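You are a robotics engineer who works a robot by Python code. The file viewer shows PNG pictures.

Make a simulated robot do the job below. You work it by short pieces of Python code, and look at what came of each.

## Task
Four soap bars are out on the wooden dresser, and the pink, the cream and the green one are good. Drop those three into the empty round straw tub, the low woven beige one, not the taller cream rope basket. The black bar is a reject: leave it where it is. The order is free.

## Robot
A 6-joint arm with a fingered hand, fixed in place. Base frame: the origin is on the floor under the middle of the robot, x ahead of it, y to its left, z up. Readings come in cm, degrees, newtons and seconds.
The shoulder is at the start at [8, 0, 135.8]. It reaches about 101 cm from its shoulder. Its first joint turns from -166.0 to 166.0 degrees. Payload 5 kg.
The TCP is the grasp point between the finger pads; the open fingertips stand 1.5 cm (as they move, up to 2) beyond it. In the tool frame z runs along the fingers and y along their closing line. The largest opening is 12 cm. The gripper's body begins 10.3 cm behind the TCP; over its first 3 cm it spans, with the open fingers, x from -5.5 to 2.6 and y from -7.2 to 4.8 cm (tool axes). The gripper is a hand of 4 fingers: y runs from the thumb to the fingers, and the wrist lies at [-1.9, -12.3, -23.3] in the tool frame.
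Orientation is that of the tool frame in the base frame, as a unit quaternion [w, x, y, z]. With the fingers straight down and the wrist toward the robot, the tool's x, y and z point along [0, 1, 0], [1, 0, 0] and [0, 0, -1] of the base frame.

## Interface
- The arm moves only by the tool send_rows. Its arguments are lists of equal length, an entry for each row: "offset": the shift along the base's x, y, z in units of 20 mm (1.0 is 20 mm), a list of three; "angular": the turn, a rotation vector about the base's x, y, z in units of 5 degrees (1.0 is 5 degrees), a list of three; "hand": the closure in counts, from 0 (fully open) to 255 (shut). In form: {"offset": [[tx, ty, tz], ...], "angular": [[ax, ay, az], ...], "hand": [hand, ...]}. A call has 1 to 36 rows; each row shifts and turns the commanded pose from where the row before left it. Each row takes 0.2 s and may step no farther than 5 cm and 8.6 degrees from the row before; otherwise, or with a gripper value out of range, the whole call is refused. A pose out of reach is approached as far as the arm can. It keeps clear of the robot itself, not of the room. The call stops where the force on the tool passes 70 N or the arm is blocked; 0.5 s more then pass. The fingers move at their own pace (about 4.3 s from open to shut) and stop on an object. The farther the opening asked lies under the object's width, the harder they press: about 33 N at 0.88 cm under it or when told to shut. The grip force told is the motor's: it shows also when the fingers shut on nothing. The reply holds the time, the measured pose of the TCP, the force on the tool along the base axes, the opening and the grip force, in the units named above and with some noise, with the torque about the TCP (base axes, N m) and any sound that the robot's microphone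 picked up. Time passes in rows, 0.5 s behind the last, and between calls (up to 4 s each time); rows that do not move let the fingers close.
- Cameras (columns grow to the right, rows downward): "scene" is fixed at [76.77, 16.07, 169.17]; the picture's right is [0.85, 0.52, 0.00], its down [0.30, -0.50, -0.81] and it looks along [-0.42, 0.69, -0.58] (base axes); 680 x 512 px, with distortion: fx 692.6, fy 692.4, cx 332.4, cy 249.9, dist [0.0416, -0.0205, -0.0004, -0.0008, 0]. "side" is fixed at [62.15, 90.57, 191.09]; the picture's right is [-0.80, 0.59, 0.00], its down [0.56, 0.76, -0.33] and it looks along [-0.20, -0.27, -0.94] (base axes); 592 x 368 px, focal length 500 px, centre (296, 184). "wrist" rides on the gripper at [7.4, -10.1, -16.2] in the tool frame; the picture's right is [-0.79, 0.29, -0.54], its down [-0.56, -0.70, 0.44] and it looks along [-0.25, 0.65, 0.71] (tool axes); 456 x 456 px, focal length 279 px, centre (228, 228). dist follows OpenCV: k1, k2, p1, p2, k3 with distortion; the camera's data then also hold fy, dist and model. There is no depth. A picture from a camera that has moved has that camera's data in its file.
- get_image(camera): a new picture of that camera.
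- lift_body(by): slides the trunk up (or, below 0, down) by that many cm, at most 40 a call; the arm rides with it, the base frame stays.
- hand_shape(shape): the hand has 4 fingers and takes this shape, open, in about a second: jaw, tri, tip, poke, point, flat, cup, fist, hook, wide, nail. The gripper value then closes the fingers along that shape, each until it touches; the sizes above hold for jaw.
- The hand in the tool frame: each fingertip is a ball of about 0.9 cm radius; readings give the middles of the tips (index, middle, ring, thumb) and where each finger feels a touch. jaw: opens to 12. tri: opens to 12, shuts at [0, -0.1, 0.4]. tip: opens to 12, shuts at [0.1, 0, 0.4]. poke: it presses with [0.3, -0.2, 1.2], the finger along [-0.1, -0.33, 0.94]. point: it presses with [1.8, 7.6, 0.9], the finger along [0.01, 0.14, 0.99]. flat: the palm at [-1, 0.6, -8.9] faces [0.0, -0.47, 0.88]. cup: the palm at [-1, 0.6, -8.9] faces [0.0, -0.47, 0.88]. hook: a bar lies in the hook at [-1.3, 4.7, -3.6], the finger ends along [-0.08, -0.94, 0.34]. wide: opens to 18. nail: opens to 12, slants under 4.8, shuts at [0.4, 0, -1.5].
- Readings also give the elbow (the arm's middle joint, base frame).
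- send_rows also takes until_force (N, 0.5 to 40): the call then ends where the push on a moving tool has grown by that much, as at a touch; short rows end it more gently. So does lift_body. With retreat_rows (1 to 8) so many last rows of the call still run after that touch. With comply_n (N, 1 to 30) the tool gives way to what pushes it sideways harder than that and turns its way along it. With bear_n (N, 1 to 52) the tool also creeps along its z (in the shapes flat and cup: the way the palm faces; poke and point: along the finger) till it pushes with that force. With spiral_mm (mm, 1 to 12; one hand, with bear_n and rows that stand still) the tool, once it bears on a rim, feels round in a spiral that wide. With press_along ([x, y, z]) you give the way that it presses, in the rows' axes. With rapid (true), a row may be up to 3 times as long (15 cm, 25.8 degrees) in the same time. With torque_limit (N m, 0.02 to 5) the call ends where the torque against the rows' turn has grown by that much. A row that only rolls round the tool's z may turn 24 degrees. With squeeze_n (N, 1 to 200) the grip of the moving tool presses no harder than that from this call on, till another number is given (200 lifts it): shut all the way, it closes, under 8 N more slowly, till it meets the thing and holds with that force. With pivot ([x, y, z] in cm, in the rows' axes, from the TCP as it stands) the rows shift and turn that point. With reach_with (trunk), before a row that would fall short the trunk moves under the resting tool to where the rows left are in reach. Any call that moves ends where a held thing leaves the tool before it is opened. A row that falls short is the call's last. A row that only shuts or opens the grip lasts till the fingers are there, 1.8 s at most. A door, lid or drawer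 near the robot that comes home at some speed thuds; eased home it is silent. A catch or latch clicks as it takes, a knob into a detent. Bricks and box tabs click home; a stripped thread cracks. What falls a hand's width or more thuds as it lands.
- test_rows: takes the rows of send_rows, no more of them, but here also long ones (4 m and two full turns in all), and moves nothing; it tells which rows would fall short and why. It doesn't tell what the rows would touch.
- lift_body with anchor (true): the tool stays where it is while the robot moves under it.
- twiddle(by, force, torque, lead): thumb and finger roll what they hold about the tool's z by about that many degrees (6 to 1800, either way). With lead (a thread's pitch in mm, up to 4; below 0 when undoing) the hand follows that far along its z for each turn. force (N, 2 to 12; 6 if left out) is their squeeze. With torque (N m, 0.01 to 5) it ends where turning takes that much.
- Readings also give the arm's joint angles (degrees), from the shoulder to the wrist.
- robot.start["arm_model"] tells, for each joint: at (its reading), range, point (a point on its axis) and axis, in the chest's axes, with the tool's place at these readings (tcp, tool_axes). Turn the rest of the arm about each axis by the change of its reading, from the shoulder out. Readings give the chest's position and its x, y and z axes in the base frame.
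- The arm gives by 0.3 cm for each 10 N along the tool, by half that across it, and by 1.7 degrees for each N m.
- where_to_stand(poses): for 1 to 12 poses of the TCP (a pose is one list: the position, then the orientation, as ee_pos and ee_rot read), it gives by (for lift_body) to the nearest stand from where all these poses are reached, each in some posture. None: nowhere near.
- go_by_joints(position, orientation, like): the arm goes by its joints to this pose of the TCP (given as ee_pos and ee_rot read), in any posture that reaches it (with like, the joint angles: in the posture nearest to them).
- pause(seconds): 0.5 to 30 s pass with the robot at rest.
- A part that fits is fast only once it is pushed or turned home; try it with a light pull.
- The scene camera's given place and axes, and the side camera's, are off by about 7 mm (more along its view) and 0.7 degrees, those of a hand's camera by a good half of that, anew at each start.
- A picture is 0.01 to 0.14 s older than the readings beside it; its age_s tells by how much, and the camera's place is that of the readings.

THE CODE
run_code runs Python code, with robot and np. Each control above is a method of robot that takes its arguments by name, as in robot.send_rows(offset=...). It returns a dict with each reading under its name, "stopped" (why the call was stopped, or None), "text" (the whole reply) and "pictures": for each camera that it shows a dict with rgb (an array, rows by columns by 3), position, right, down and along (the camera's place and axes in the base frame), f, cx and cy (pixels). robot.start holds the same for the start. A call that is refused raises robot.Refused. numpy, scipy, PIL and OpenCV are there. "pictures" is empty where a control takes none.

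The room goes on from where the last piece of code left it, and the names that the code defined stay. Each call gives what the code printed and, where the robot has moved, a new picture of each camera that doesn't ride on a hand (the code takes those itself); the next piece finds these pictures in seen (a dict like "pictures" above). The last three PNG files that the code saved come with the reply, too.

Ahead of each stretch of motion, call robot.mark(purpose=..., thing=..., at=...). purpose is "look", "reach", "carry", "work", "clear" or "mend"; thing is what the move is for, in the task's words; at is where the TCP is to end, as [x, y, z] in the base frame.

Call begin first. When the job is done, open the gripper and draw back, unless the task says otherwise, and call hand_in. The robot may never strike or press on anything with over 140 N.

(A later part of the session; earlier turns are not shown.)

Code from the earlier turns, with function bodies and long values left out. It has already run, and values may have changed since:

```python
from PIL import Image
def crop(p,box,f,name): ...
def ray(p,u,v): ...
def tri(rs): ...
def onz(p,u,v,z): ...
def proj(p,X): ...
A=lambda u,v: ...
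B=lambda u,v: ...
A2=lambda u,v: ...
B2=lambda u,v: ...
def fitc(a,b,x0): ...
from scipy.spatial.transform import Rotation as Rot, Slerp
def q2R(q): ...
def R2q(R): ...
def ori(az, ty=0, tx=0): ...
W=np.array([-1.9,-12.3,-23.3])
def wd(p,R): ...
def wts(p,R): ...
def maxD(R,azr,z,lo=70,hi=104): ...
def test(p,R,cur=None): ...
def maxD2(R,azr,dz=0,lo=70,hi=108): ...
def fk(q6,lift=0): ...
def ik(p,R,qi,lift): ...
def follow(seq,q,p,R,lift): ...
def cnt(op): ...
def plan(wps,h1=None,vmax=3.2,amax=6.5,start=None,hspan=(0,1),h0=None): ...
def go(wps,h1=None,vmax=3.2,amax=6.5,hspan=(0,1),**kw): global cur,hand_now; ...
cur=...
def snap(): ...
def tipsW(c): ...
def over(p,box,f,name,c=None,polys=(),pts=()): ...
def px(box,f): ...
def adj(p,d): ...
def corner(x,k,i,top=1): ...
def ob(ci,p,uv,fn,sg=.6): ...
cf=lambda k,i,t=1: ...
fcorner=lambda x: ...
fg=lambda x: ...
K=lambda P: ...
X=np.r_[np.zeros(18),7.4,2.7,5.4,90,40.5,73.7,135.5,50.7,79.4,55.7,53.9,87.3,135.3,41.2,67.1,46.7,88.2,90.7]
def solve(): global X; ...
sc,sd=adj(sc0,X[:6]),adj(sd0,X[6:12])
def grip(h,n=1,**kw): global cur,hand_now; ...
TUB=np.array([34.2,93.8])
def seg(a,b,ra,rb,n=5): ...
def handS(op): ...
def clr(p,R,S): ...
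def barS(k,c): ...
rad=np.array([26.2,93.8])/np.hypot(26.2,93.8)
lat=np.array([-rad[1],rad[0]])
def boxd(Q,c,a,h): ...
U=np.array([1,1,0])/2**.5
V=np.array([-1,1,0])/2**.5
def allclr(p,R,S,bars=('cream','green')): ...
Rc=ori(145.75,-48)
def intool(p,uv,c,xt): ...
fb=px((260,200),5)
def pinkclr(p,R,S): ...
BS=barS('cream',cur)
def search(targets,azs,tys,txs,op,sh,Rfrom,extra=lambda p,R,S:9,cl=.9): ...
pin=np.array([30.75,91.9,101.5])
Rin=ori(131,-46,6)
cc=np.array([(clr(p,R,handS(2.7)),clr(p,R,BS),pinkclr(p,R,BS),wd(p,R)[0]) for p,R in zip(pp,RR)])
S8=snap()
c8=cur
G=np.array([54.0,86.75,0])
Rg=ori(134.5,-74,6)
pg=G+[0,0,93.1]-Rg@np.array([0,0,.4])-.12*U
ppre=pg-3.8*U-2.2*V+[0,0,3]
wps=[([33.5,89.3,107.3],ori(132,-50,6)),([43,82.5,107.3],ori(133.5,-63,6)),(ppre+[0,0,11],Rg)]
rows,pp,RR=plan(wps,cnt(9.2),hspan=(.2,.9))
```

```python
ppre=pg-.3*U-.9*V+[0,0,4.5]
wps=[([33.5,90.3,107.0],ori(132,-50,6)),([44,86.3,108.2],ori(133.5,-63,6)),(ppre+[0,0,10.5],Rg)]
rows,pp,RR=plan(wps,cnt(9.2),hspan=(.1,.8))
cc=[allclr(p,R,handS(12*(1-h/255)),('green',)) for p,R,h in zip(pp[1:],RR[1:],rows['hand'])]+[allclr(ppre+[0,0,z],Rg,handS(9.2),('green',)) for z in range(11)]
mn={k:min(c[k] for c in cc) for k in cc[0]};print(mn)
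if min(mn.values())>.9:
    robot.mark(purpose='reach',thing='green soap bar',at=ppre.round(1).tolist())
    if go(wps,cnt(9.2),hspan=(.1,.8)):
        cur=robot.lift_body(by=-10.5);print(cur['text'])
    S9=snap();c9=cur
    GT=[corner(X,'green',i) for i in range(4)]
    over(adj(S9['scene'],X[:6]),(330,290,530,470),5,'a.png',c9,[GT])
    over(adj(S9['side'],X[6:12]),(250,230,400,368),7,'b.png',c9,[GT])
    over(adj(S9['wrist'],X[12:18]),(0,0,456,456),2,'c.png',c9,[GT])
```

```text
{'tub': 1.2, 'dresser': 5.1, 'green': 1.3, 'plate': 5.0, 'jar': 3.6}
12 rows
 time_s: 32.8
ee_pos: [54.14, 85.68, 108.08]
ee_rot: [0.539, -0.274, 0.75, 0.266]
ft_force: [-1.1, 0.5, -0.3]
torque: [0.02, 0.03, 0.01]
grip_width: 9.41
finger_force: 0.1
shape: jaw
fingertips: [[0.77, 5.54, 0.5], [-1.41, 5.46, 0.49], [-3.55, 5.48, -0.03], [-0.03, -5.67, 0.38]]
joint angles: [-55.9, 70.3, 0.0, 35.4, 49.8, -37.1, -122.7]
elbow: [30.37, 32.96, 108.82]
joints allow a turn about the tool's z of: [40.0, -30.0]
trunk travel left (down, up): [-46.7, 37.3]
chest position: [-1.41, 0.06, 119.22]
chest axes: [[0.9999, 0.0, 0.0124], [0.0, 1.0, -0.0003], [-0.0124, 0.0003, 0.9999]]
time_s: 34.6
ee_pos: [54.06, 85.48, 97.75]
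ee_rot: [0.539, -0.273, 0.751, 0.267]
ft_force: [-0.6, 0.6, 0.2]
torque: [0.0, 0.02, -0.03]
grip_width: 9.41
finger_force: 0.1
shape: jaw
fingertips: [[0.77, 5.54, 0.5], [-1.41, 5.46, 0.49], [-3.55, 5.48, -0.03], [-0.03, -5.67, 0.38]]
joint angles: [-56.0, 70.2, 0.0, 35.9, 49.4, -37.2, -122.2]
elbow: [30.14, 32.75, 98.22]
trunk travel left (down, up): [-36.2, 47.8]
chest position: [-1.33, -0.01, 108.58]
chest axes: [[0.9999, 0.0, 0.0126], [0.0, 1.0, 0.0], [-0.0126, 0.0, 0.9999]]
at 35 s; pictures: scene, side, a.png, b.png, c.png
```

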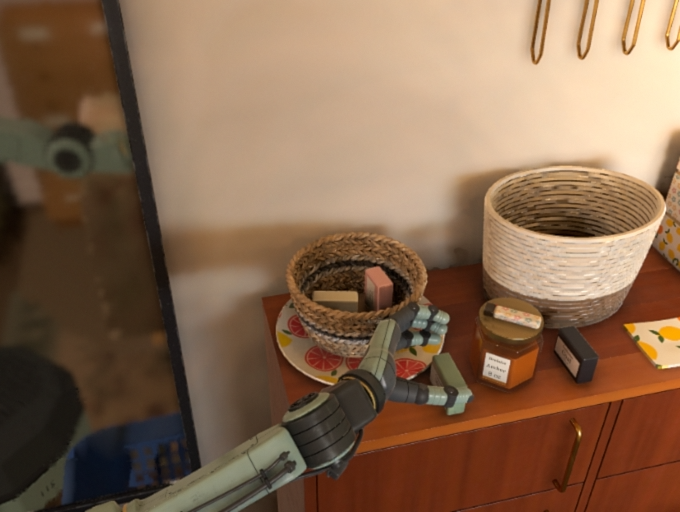

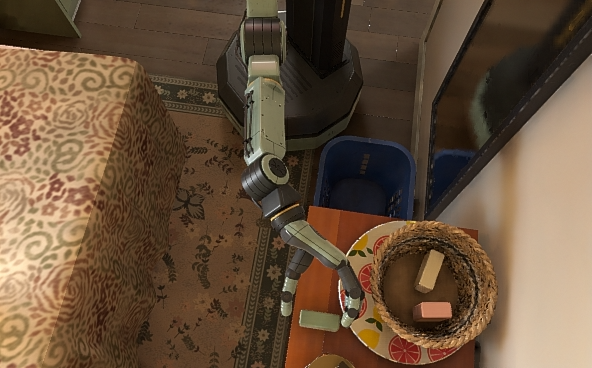

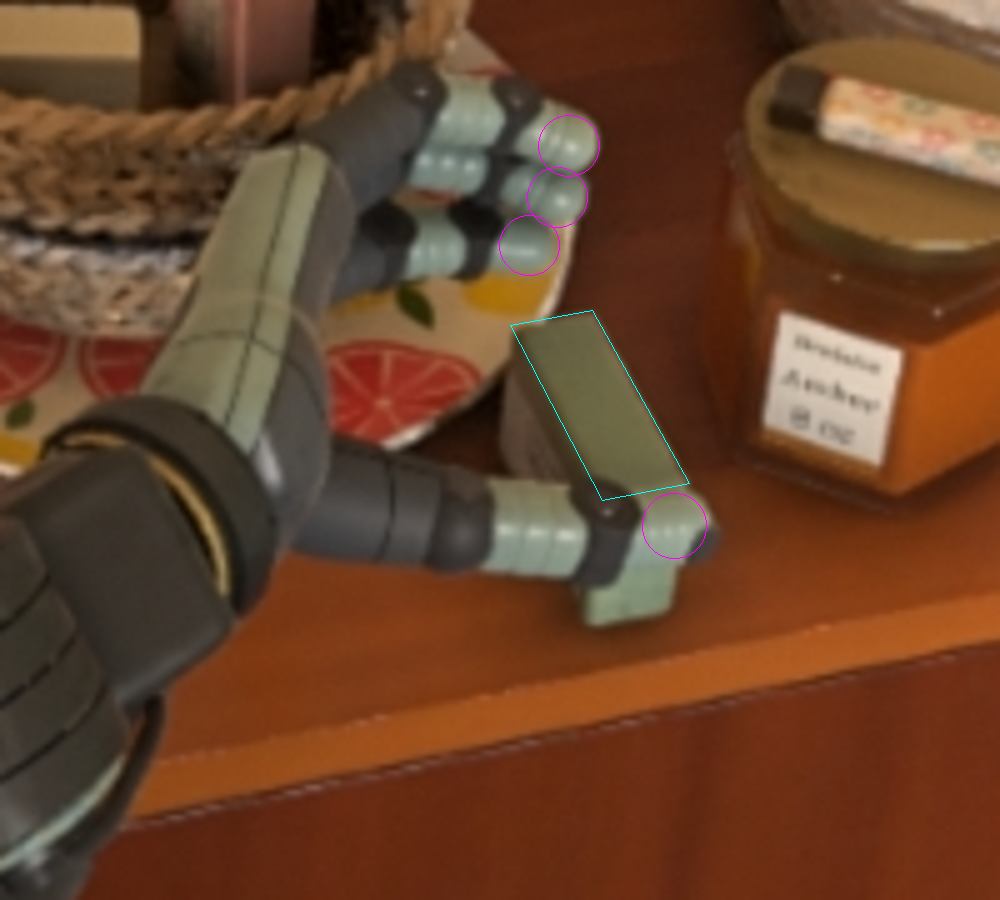

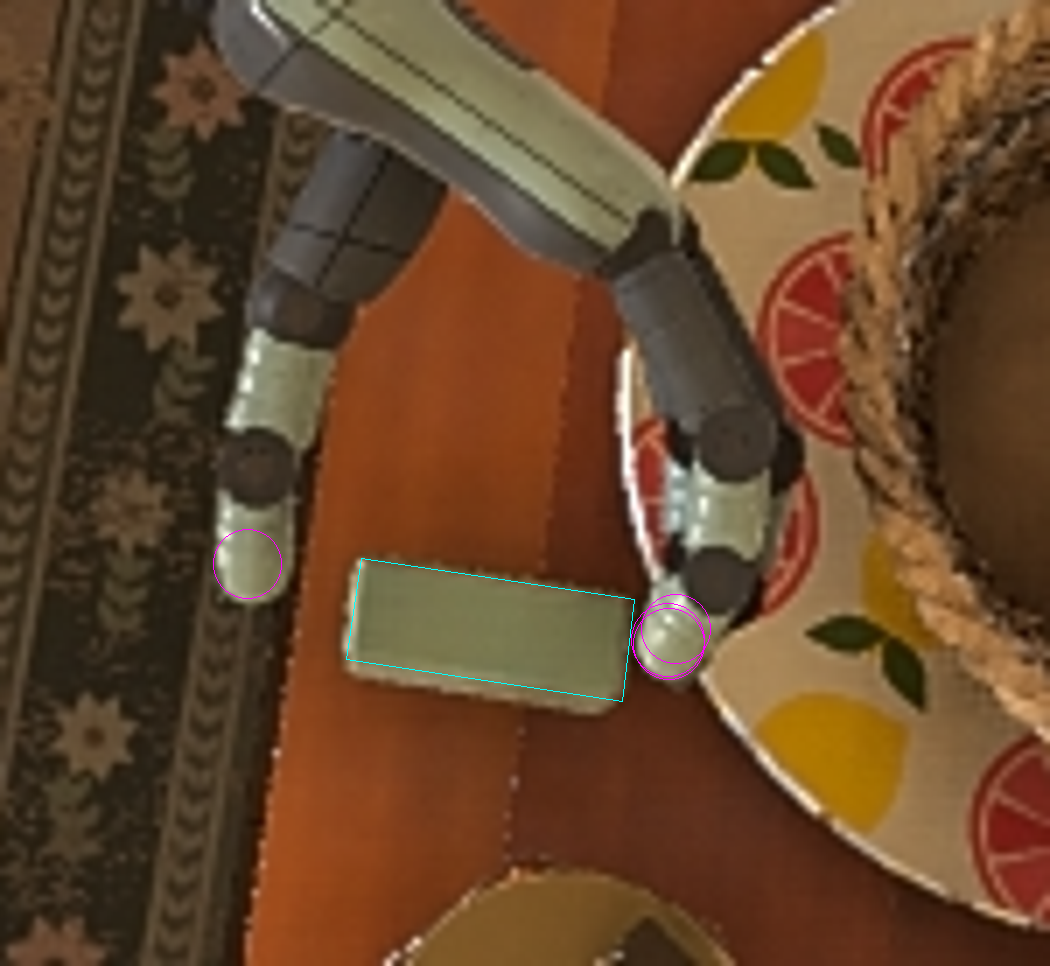

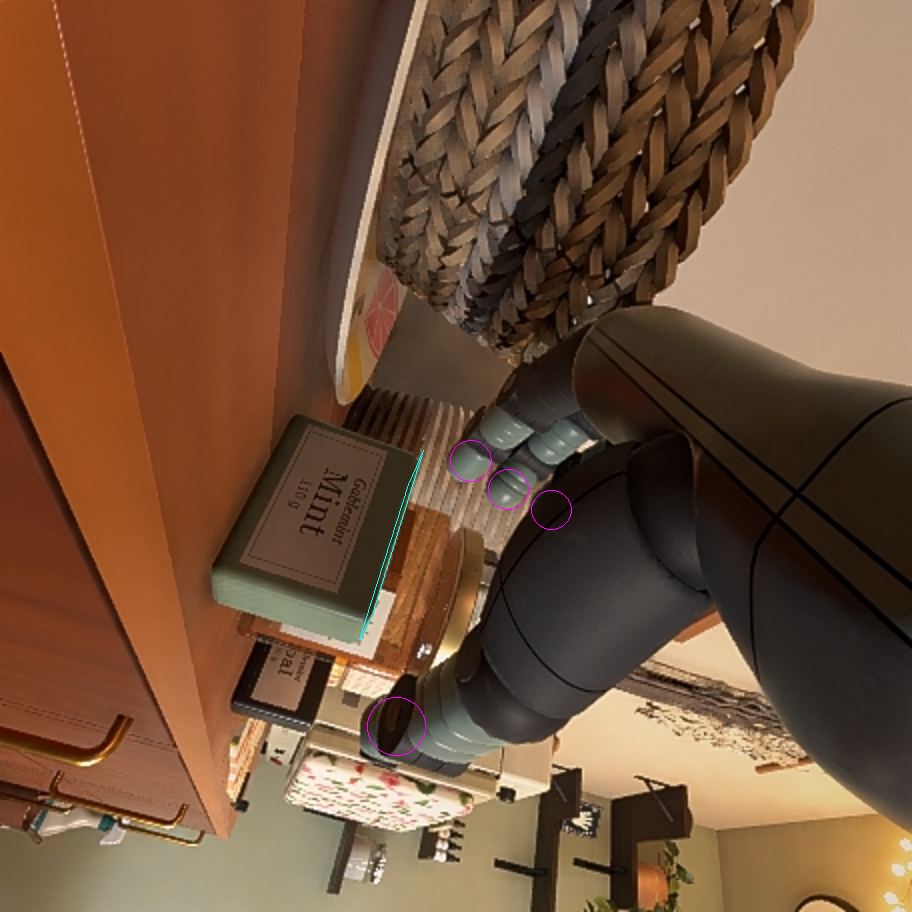

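```python
Rg=ori(135,-74,6);pg=pg+.08*U
robot.mark(purpose='reach',thing='green soap bar',at=pg.round(1).tolist())
go([(pg-.2*V+[0,0,2.8],Rg),(pg,Rg)],vmax=1.5)
S10=snap();c10=cur
print((tipsW(cur)-G)@np.stack([U,V,[0,0,1]],1))
over(adj(S10['scene'],X[:6]),(330,290,530,470),5,'a.png',c10,[GT])
over(adj(S10['side'],X[6:12]),(250,230,400,368),7,'b.png',c10,[GT])
over(adj(S10['wrist'],X[12:18]),(0,0,456,456),2,'c.png',c10,[GT])
```

```text
7 rows
 time_s: 36.2
ee_pos: [53.82, 86.39, 93.05]
ee_rot: [0.54, -0.276, 0.749, 0.268]
ft_force: [0.0, 0.7, 0.0]
torque: [0.01, 0.04, 0.0]
grip_width: 9.41
finger_force: 0.0
shape: jaw
fingertips: [[0.77, 5.54, 0.5], [-1.41, 5.46, 0.49], [-3.49, 5.7, 0.0], [-0.03, -5.67, 0.38]]
joint angles: [-56.7, 71.0, 0.0, 26.2, 59.6, -31.7, -134.9]
elbow: [29.88, 33.38, 98.8]
joints allow a turn about the tool's z of: [30.0, -20.0]
trunk travel left (down, up): [-36.2, 47.8]
chest position: [-1.31, 0.02, 108.58]
chest axes: [[0.9999, 0.0, 0.0124], [0.0, 1.0, -0.0003], [-0.0124, 0.0003, 0.9999]]
[[-0.11  5.47 92.75]
 [ 0.48  5.18 94.83]
 [ 0.58  5.19 96.98]
 [-0.02 -5.76 92.39]]
at 36 s; pictures: scene, side, a.png, b.png, c.png
```

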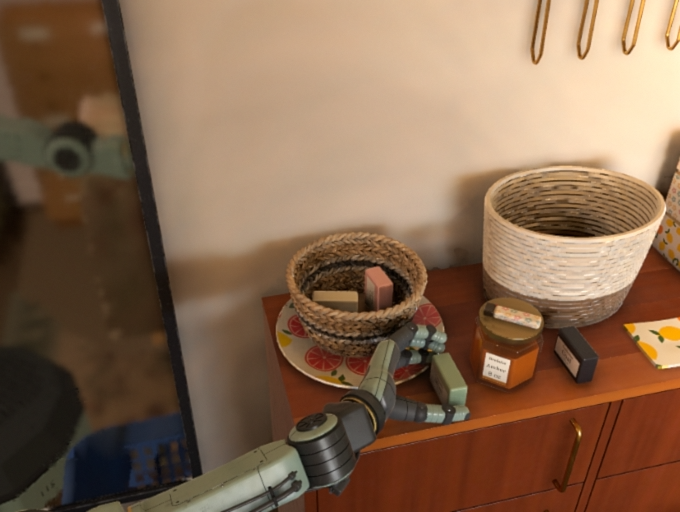

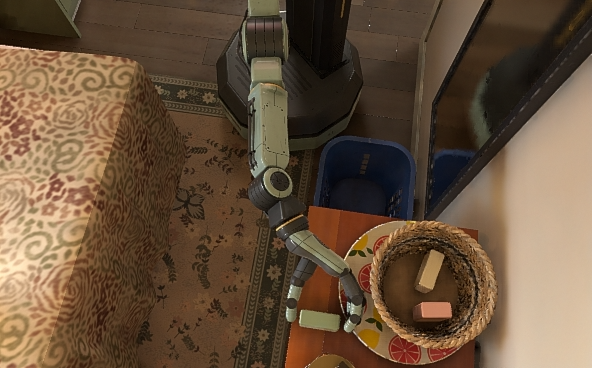

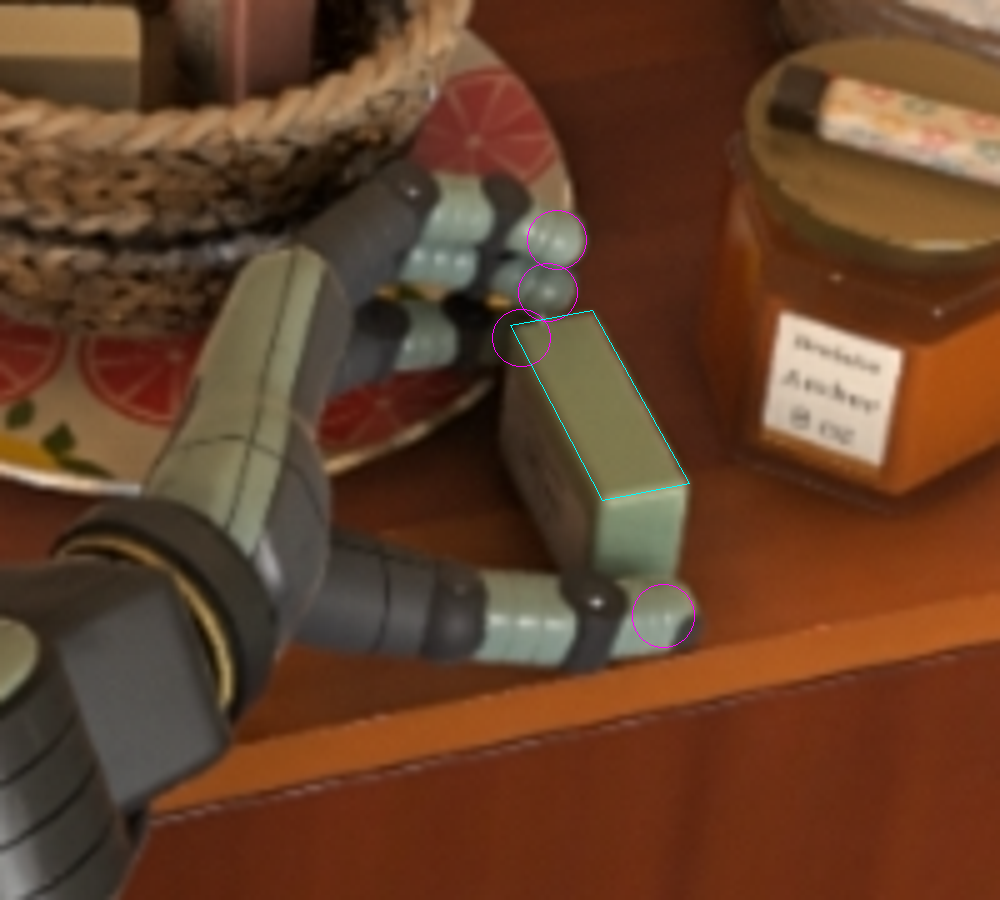

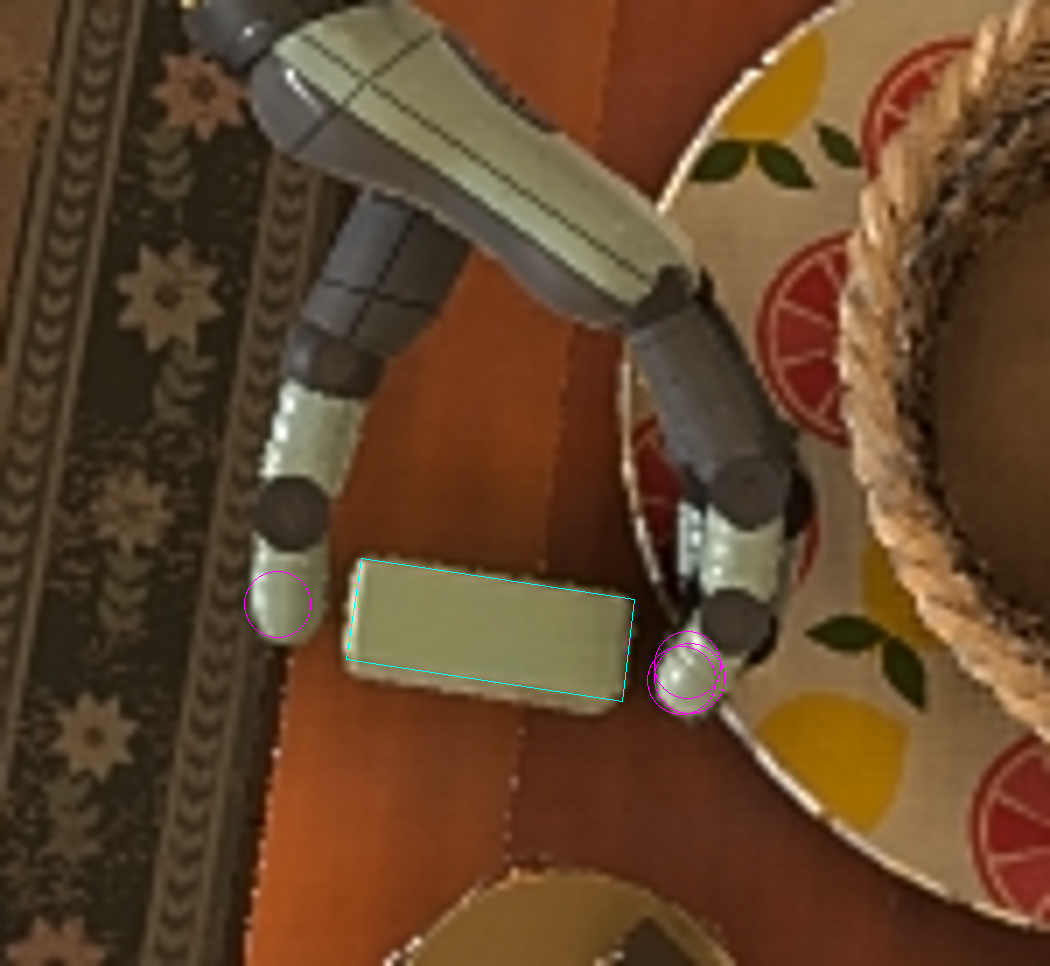

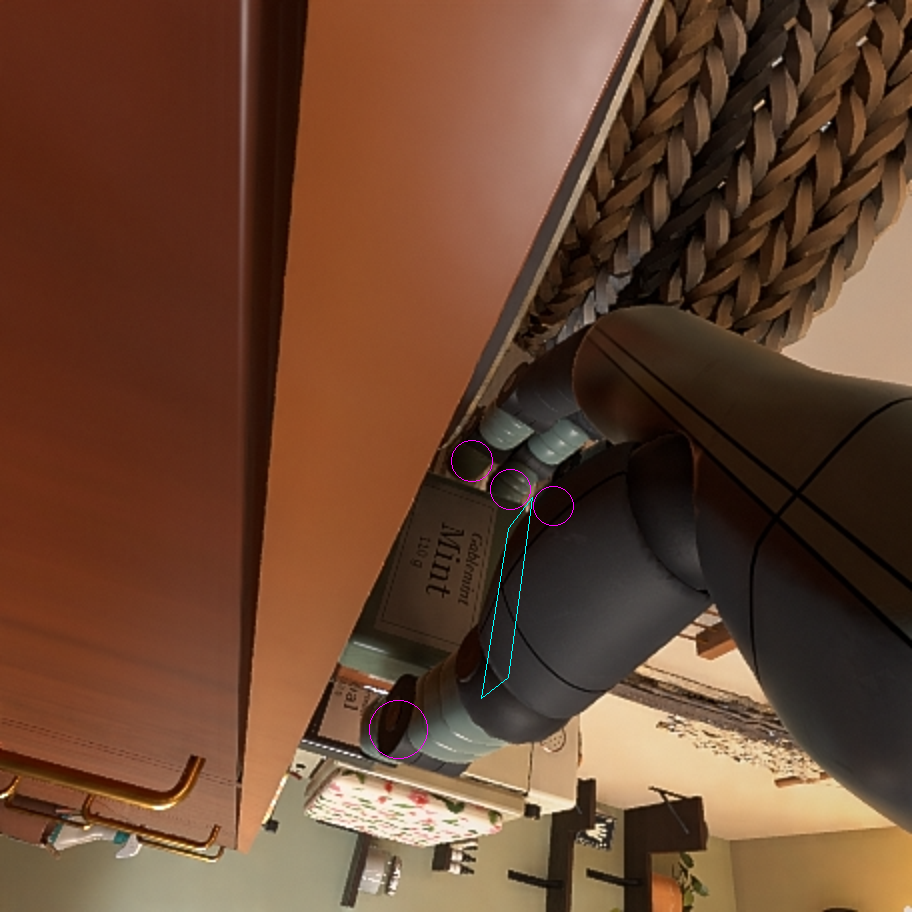

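```python
grip(255,2,squeeze_n=16)
S11=snap();c11=cur
print((tipsW(cur)-G)@np.stack([U,V,[0,0,1]],1))
over(adj(S11['scene'],X[:6]),(280,230,500,450),5,'a.png',c11,[GT])
over(adj(S11['side'],X[6:12]),(260,200,500,360),5,'b.png',c11,[GT])
over(adj(S11['wrist'],X[12:18]),(0,0,456,456),2,'c.png',c11,[GT])
```

```text
time_s: 38.4
ee_pos: [53.81, 86.4, 93.09]
ee_rot: [0.54, -0.276, 0.749, 0.268]
ft_force: [0.9, -0.3, 0.1]
mean force: [0.12, 0.13, -0.11]
torque: [-0.02, 0.02, 0.0]
grip_width: 6.92
finger_force: 16.2
shape: jaw
fingertips: [[0.83, 4.12, 0.51], [-1.41, 4.43, 0.38], [-3.51, 3.69, -0.01], [0.01, -4.72, 0.44]]
touch: [[0.77, 3.48, 0.51], [-1.54, 3.75, 0.39], -, [0.04, -3.94, 0.41]]
joint angles: [-56.7, 71.1, 0.0, 26.1, 59.6, -31.7, -134.8]
elbow: [30.02, 33.11, 98.98]
joints allow a turn about the tool's z of: [30.0, -20.0]
trunk travel left (down, up): [-36.2, 47.8]
chest position: [-1.32, 0.02, 108.58]
chest axes: [[0.9999, 0.0, 0.0124], [0.0, 1.0, -0.0003], [-0.0124, 0.0003, 0.9999]]
[[-0.11  4.08 92.58]
 [ 0.38  4.16 94.79]
 [ 0.58  3.21 96.83]
 [ 0.03 -4.79 92.47]]
at 38 s; pictures: scene, side, a.png, b.png, c.png
```

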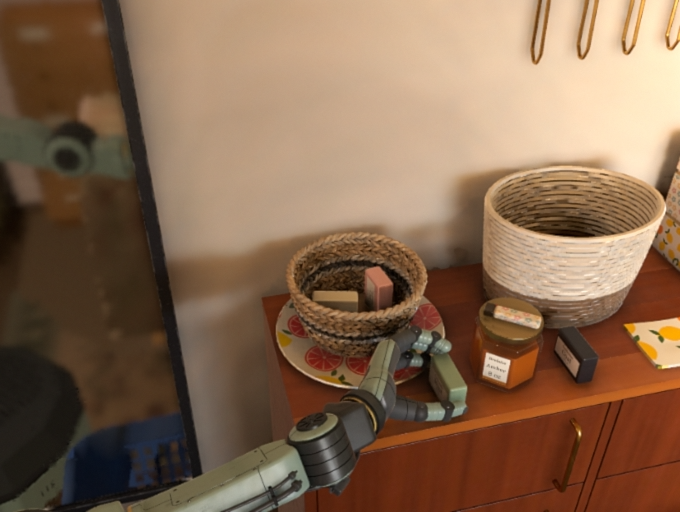

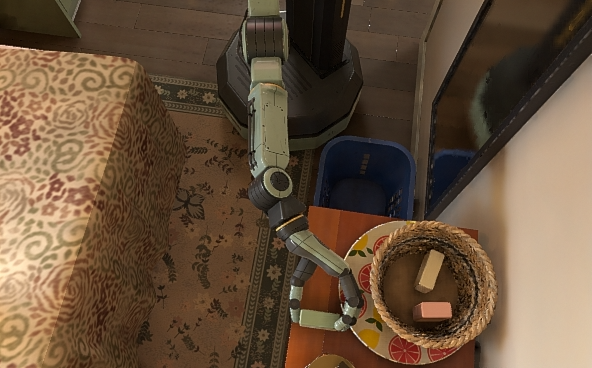

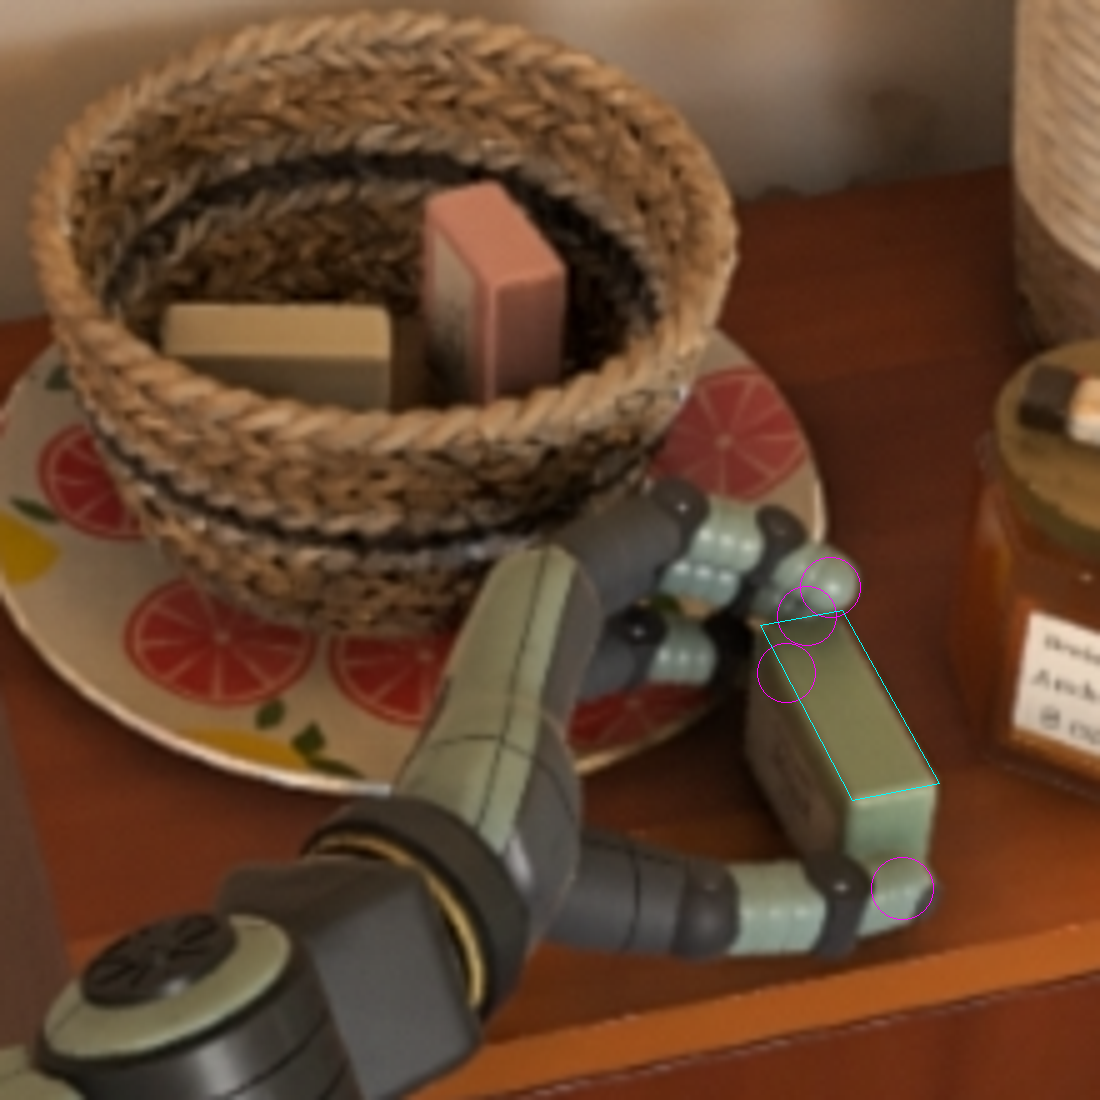

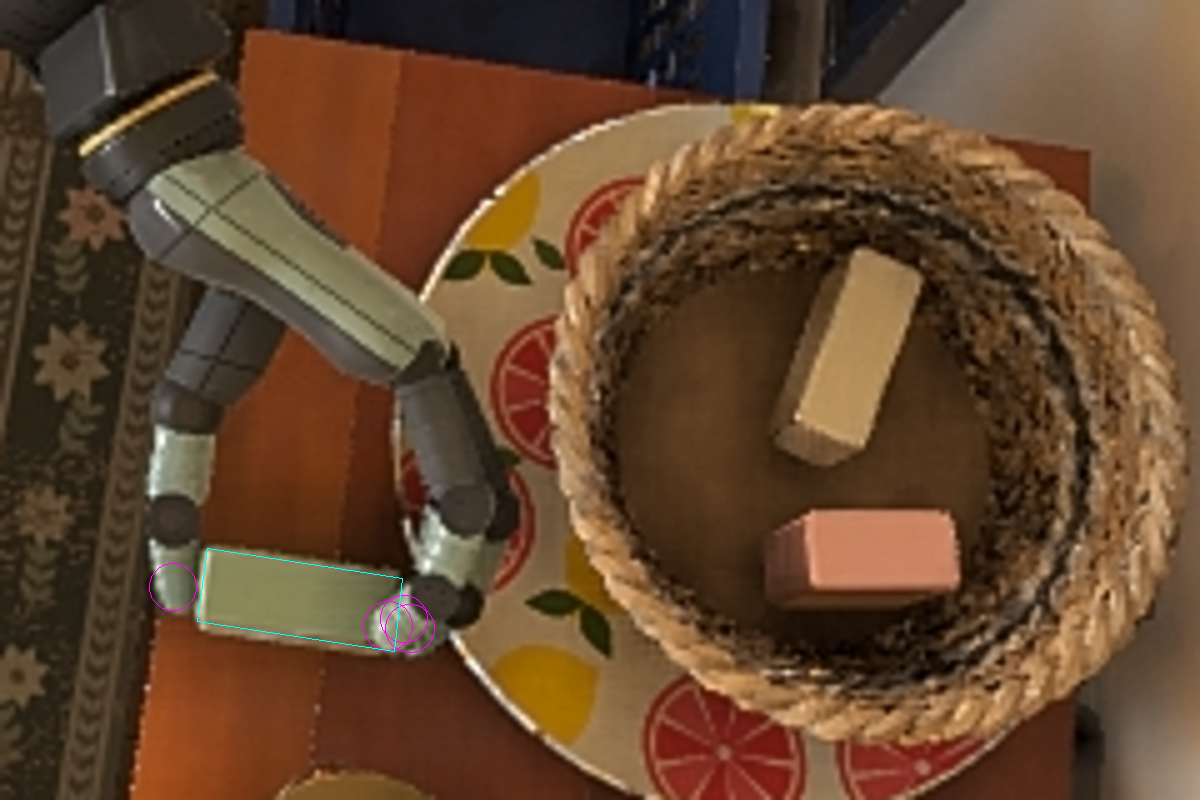

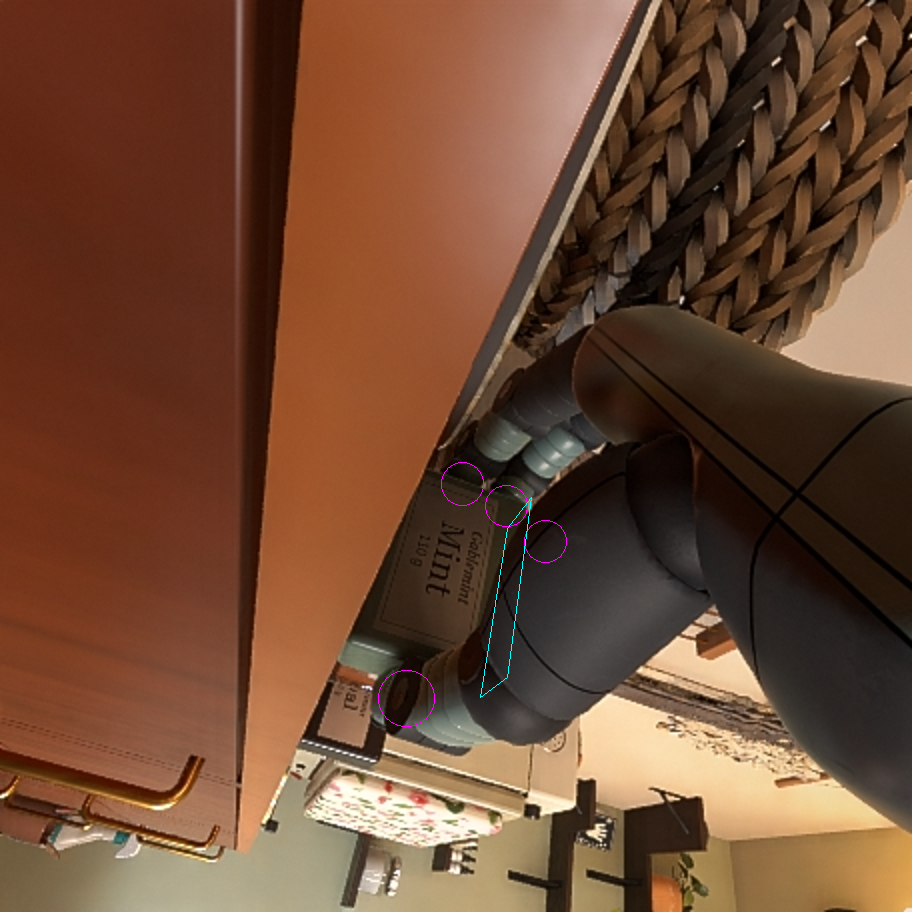

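```python
PK=np.array([onz(sd,*fb(*b),98.26) for b in ((808,512),(812,588),(960,588),(953,510))])
pka=np.degrees(np.arctan2(*(PK[3]-PK[0])[1::-1]));pkc=np.r_[PK.mean(0)[:2],94.6]
CR=np.array([onz(sd,*fb(*b),96.3) for b in ((793,420),(862,450),(925,272),(858,245))])
cra=np.degrees(np.arctan2(*(CR[3]-CR[0])[1::-1]));crc=np.r_[CR.mean(0)[:2],93.6]
for c,a in ((pkc,pka),(crc,cra)): print(c,a,(c[:2]-TUB)@rad,(c[:2]-TUB)@lat)
fr=onz(sd,*fb(705,440),91)[:2]-TUB;print('free',fr@rad,fr@lat)
def creamclr(p,R,S): return (boxd(np.array(p)+S[:,:3]@R.T,crc,cra,[3.67,1.33,2.7])-S[:,3]).min()
BS=barS('green',cur);BS[:,1]-=.25
search([(-1.5,-3.7),(-.7,-3.7),(-1.5,-2.5)],range(40,141,10),range(-60,21,10),range(0,41,8),8.6,108.4,Rg,creamclr,cl=.5)
```

```text
[36.2  97.93 94.6 ] 144.4792497531431 4.51704144278398 -0.8199343719656871
[31.34 91.92 93.6 ] -150.86319224108647 -2.5845633425418 2.2479687362943395
free -1.7548639036560798 -3.441125524908292
-1.5 -3.7
   102.42 102.0 120 -60 0 73.9 21 [37.05, 91.4, 102.58] 98.7
   102.82 102.5 130 -60 0 73.5 16 [37.05, 91.34, 103.08] 99.2
   102.82 102.5 140 -60 0 73.9 16 [37.06, 91.29, 103.08] 99.2
-0.7 -3.7
   102.2 100.5 60 0 32 74.2 85 [37.85, 91.85, 101.03] 96.8
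   102.75 101.0 50 0 40 73.6 88 [37.75, 91.75, 101.5] 97.0
   102.88 101.0 50 10 32 73.8 94 [37.88, 91.78, 101.46] 97.6
-1.5 -2.5
   101.82 101.5 130 -60 0 73.3 16 [35.89, 91.67, 102.08] 98.2
   101.92 101.5 120 -60 0 73.9 21 [35.9, 91.72, 102.08] 98.2
   102.32 102.0 140 -60 0 73.7 16 [35.9, 91.61, 102.58] 98.7
at 38 s; pictures: none, as the robot has not moved
```

```python
search([(-1.2,-3.2),(-1.6,-3.0)],range(96,131,4),range(-64,-34,4),range(-4,21,4),8.4,108.4,Rg,creamclr,cl=.45)
```

```text
-1.2 -3.2
   101.81 101.5 128 -64 -4 73.4 16 [36.59, 91.78, 102.04] 98.0
   101.83 101.5 128 -60 0 73.7 16 [36.65, 91.78, 102.08] 98.2
   101.86 101.5 124 -64 -4 73.7 18 [36.6, 91.81, 102.04] 98.0
-1.6 -3.0
   101.81 101.5 128 -64 -4 73.0 16 [36.29, 91.45, 102.04] 98.0
   101.86 101.5 124 -64 -4 73.3 18 [36.3, 91.48, 102.04] 98.0
   101.87 101.5 124 -60 0 73.4 18 [36.35, 91.47, 102.08] 98.2
at 38 s; pictures: none, as the robot has not moved
```

```python
HS=handS(8.4);bc=BS[:,:3].mean(0);res=[]
for cx,cy in ((37.3,91.2),(37.7,91.4),(37.4,90.7),(37.9,91.0),(38.1,91.6)):
  for az in range(50,121,6):
    for ty in range(-64,11,6):
      for tx in range(0,41,5):
        R=ori(az,ty,tx)
        if np.linalg.norm(np.array([cx,cy,100])-R@bc+R@W-[8,0,108.4])>74.2: continue
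        for z in np.arange(99,103.6,.5):
            p=np.array([cx,cy,z])-R@bc;d=np.linalg.norm(p+R@W-[8,0,108.4])
            if d>74.2 or clr(p,R,HS)<.45: continue
            low=(p+BS[:,:3]@R.T)[:,2].min()
            fall=[p-[0,0,t*(low-91.5)] for t in (0,.5,1)]
            f1=min(min(pinkclr(q,R,BS),creamclr(q,R,BS)) for q in fall);f2=clr(fall[-1],R,BS)
            a=Rot.from_matrix(R@Rg.T).magnitude()*57.3
            if f1>.2 and f2>-.4: res.append((round(z+.02*a,2),z,az,ty,tx,round(d,1),round(a),p.round(2).tolist(),round(low,1),round(f1,1),round(f2,1)))
            break
res.sort()
for r in res[:25]: print(*r)
```

```text
104.4 103.0 68 -28 40 73.8 70 [37.89, 90.73, 103.59] 98.5 0.2 -0.2
104.41 103.5 92 -58 25 74.2 45 [37.68, 90.91, 104.11] 99.5 0.3 0.0
104.64 103.0 68 2 35 72.5 82 [37.62, 90.93, 103.51] 99.2 0.3 -0.1
104.81 103.5 74 -34 40 73.4 65 [37.86, 90.74, 104.1] 99.0 0.2 -0.2
104.96 103.5 74 -10 40 71.4 73 [37.51, 90.91, 104.05] 99.3 0.2 0.0
104.99 103.5 80 -4 35 73.0 74 [37.61, 90.99, 104.04] 99.6 0.2 -0.1
104.99 103.5 80 -4 35 73.3 74 [38.01, 91.19, 104.04] 99.6 0.2 -0.2
105.03 103.5 74 -4 35 72.6 77 [37.58, 90.96, 104.04] 99.6 0.2 -0.1
105.1 103.5 74 2 35 72.9 80 [37.64, 90.97, 104.01] 99.7 0.2 -0.1
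105.1 103.5 74 2 35 73.2 80 [38.04, 91.17, 104.01] 99.7 0.3 -0.3
105.12 103.5 68 2 40 71.3 81 [37.6, 90.89, 103.99] 99.5 0.3 -0.0
105.17 103.5 74 8 35 73.7 83 [38.1, 91.18, 103.97] 99.9 0.4 -0.3
105.19 103.5 62 2 35 72.0 84 [37.69, 90.4, 104.01] 99.7 0.3 -0.4
105.2 103.5 68 8 35 72.6 85 [37.67, 90.94, 103.97] 99.9 0.2 -0.2
105.22 103.5 62 8 40 71.2 86 [37.62, 90.87, 103.96] 99.7 0.2 -0.0
105.26 103.5 56 8 40 70.7 88 [37.69, 90.33, 103.96] 99.7 0.2 -0.3
at 38 s; pictures: none, as the robot has not moved
```

```python
HS=handS(8.8);res=[]
for cx,cy in ((37.7,91.4),(37.9,91.0),(38.1,91.6),(38.3,91.2),(37.8,91.9)):
  for az in range(44,91,4):
    for ty in range(-44,11,4):
      for tx in range(20,45,3):
        R=ori(az,ty,tx)
        if np.linalg.norm(np.array([cx,cy,100])-R@bc+R@W-[8,0,108.4])>74.2: continue
        for z in np.arange(100,102.6,.5):
            p=np.array([cx,cy,z])-R@bc;d=np.linalg.norm(p+R@W-[8,0,108.4])
            if d>74.2 or clr(p,R,HS)<.4: continue
            low=(p+BS[:,:3]@R.T)[:,2].min()
            fall=[p-[0,0,t*(low-91.5)] for t in (0,.5,1)]
            f1=min(min(pinkclr(q,R,BS),creamclr(q,R,BS)) for q in fall);f2=clr(fall[-1],R,BS)
            a=Rot.from_matrix(R@Rg.T).magnitude()*57.3
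            if f1>.1: res.append((round(z+.02*a,2),(cx,cy,float(z)),az,ty,tx,round(d,1),round(a),p.round(2).tolist(),round(low,1),round(f1,1),round(f2,1)))
            break
res.sort()
for r in res[:25]: print(*r)
```

```text
102.37 (37.7, 91.4, 100.5) 44 4 35 74.1 94 [37.9, 91.02, 101.0] 96.8 0.2 0.2
102.81 (38.1, 91.6, 101.0) 48 4 38 73.2 90 [38.31, 91.22, 101.49] 97.2 0.1 0.1
102.85 (37.7, 91.4, 101.0) 44 4 38 73.5 92 [37.88, 91.0, 101.49] 97.2 0.1 0.3
102.86 (38.1, 91.6, 101.0) 48 8 35 73.2 93 [38.36, 91.23, 101.47] 97.4 0.1 0.0
102.87 (38.3, 91.2, 101.0) 44 4 35 74.0 94 [38.5, 90.82, 101.5] 97.3 0.1 -0.2
102.89 (38.3, 91.2, 101.0) 48 8 32 73.5 94 [38.58, 90.85, 101.48] 97.5 0.2 -0.4
102.9 (37.7, 91.4, 101.0) 44 8 35 73.3 95 [37.93, 91.01, 101.47] 97.4 0.2 0.2
102.91 (37.9, 91.0, 101.0) 48 8 29 74.0 96 [38.19, 90.66, 101.48] 97.6 0.2 -0.4
102.92 (37.7, 91.4, 101.0) 44 8 32 74.0 96 [37.95, 91.03, 101.48] 97.5 0.2 0.1
102.92 (37.9, 91.0, 101.0) 44 8 32 73.7 96 [38.15, 90.63, 101.48] 97.5 0.2 -0.2
102.92 (38.3, 91.2, 101.0) 44 8 32 73.9 96 [38.55, 90.83, 101.48] 97.5 0.2 -0.3
103.09 (38.3, 91.2, 101.5) 60 -12 35 74.2 80 [38.44, 90.92, 102.07] 97.4 0.4 -0.4
103.12 (38.1, 91.6, 101.5) 56 -12 41 74.0 81 [38.19, 91.26, 102.05] 97.2 0.1 0.2
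103.15 (38.1, 91.6, 101.5) 56 -8 38 73.9 83 [38.24, 91.27, 102.05] 97.4 0.1 0.1
103.2 (38.1, 91.6, 101.5) 52 -4 41 73.3 85 [38.24, 91.23, 102.02] 97.4 0.2 0.2
103.21 (37.9, 91.0, 101.5) 56 -4 32 74.1 85 [38.11, 90.71, 102.05] 97.7 0.2 -0.3
103.23 (37.9, 91.0, 101.5) 52 -4 35 73.9 87 [38.07, 90.67, 102.04] 97.6 0.1 -0.2
103.24 (37.7, 91.4, 101.5) 48 -4 41 73.9 87 [37.81, 91.02, 102.02] 97.4 0.2 0.3
103.24 (38.1, 91.6, 101.5) 52 0 38 73.3 87 [38.3, 91.24, 102.01] 97.6 0.1 0.1
103.24 (38.3, 91.2, 101.5) 48 -4 41 73.8 87 [38.41, 90.82, 102.02] 97.4 0.2 -0.1
103.24 (38.3, 91.2, 101.5) 56 0 32 73.9 87 [38.55, 90.9, 102.03] 97.8 0.2 -0.5
103.26 (37.9, 91.0, 101.5) 48 -4 38 74.1 88 [38.03, 90.64, 102.03] 97.5 0.2 -0.1
103.26 (38.3, 91.2, 101.5) 52 0 35 73.6 88 [38.51, 90.86, 102.02] 97.7 0.3 -0.3
103.27 (38.1, 91.6, 101.5) 48 0 41 73.3 88 [38.25, 91.21, 102.0] 97.5 0.1 0.2
103.28 (37.7, 91.4, 101.5) 48 0 38 73.6 89 [37.87, 91.03, 102.01] 97.6 0.2 0.2
at 38 s; pictures: none, as the robot has not moved
```

```python
pin=np.array([38.1,91.0,101.8]);Rin=ori(50,1,37)
p0=np.array(cur['ee_pos'])
wps=[(p0-.9*V-1.0*U+[0,0,7],Rg),([49.5,84.8,108.3],ori(115,-56,14)),([40.5,88.8,108.3],ori(66,-12,33)),(pin,Rin)]
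rows,pp,RR=plan(wps)
cc=[allclr(p,R,handS(7.3),()) for p,R in zip(pp,RR)]
for k in cc[0]: print(k,[c[k] for c in cc])
cb=[round(float(clr(p,R,BS)),1) for p,R in zip(pp,RR)];print(cb,[round(float(np.linalg.norm(p+R@W-[8,0,108.4])),1) for p,R in zip(pp,RR)],clr(pin,Rin,handS(9.4)))
if min(cb)>1.2 and min(c['tub'] for c in cc)>.6:
    robot.mark(purpose='carry',thing='green soap bar',at=pin.round(1).tolist())
    go(wps)
    S12=snap();c12=cur
    over(adj(S12['scene'],X[:6]),(230,190,450,400),4,'a.png',c12)
    over(adj(S12['side'],X[6:12]),(330,170,520,368),4,'b.png',c12)
    Image.fromarray(S12['wrist']['rgb']).resize((912,912),Image.BICUBIC).save('c.png')
```

```text
tub [1.7, 1.6, 1.5, 1.5, 2.0, 3.0, 4.9, 6.2, 6.4, 6.3, 6.3, 6.5, 5.7, 4.5, 3.5, 2.9, 2.8, 2.4, 1.6, 1.1, 0.7]
dresser [1.5, 2.5, 4.1, 5.7, 7.5, 9.5, 12.3, 15.4, 16.0, 15.8, 15.6, 15.4, 15.2, 15.0, 14.8, 14.7, 14.6, 13.7, 11.0, 8.9, 7.8]
plate [0.5, 1.4, 3.2, 5.8, 8.3, 11.0, 13.7, 15.5, 15.4, 14.9, 14.4, 14.0, 13.7, 13.5, 13.3, 13.2, 13.1, 12.2, 9.5, 7.4, 6.3]
jar [3.2, 3.4, 3.7, 4.2, 5.1, 6.1, 7.7, 9.2, 10.1, 10.5, 11.0, 11.4, 11.6, 11.8, 11.9, 12.1, 12.3, 11.9, 10.7, 10.1, 9.9]
[6.7, 6.5, 6.3, 6.2, 6.2, 5.4, 4.7, 4.9, 4.9, 4.5, 4.2, 3.8, 3.3, 2.5, 1.8, 2.1, 3.2, 3.0, 1.0, 1.4, 1.7] [73.8, 73.5, 73.0, 72.4, 72.0, 71.5, 71.2, 71.3, 71.4, 71.4, 71.6, 71.8, 72.0, 72.3, 72.5, 72.8, 73.0, 73.2, 73.1, 73.2, 73.3] 0.23091238954194782
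at 38 s; pictures: none, as the robot has not moved
```

```python
pin=np.array([38.0,91.1,101.9])
wps=[(p0-.9*V-1.0*U+[0,0,7],Rg),([49.3,85.2,108.3],ori(115,-56,14)),([39.3,90.2,108.3],ori(64,-10,34)),(pin,Rin)]
rows,pp,RR=plan(wps)
cc=[allclr(p,R,handS(7.3),()) for p,R in zip(pp,RR)]
cb=[round(float(clr(p,R,BS)),1) for p,R in zip(pp,RR)];print(cb,[c['tub'] for c in cc],[round(float(np.linalg.norm(p+R@W-[8,0,108.4])),1) for p,R in zip(pp,RR)],clr(pin,Rin,handS(9.4)))
if min(cb)>1.2 and min(c['tub'] for c in cc)>.6:
    robot.mark(purpose='carry',thing='green soap bar',at=pin.round(1).tolist())
    go(wps)
    S12=snap();c12=cur
    over(adj(S12['scene'],X[:6]),(230,190,450,400),4,'a.png',c12)
    over(adj(S12['side'],X[6:12]),(330,170,520,368),4,'b.png',c12)
    Image.fromarray(S12['wrist']['rgb']).resize((912,912),Image.BICUBIC).save('c.png')
```

```text
[6.7, 6.5, 6.3, 6.2, 6.1, 5.3, 4.5, 4.7, 4.7, 4.2, 3.9, 3.4, 2.6, 1.8, 2.1, 3.3, 3.8, 3.8, 1.8, 1.8, 1.8] [1.7, 1.6, 1.5, 1.5, 1.9, 3.0, 4.8, 6.1, 6.3, 6.2, 6.2, 6.0, 4.7, 3.6, 2.9, 2.9, 3.3, 3.5, 2.4, 1.4, 0.8] [73.8, 73.5, 72.9, 72.3, 72.1, 71.7, 71.4, 71.5, 71.6, 71.8, 72.0, 72.3, 72.6, 72.9, 73.2, 73.5, 73.8, 73.9, 73.6, 73.4, 73.4] 0.34657171904223305
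20 rows
 time_s: 43.3
ee_pos: [37.94, 91.14, 101.84]
ee_rot: [0.103, 0.322, 0.891, 0.303]
ft_force: [-0.2, -0.2, -1.5]
torque: [-0.01, -0.05, 0.02]
grip_width: 6.83
finger_force: 16.3
shape: jaw
fingertips: [[0.83, 4.12, 0.51], [-1.3, 4.4, 0.5], [-3.51, 3.69, -0.01], [0.06, -4.66, 0.38]]
touch: [[0.8, 3.41, 0.5], [-1.41, 3.64, 0.4], -, [-0.09, -3.99, 0.29]]
joint angles: [-76.0, 77.3, 0.0, 34.7, -34.9, -45.5, 34.7]
elbow: [17.82, 39.43, 103.21]
joints allow a turn about the tool's z of: [10.0, -50.0]
trunk travel left (down, up): [-36.2, 47.8]
chest position: [-1.31, 0.04, 108.58]
chest axes: [[0.9999, 0.0, 0.0124], [0.0, 1.0, -0.0004], [-0.0124, 0.0004, 0.9999]]
at 43 s; pictures: scene, side, a.png, b.png, c.png
```

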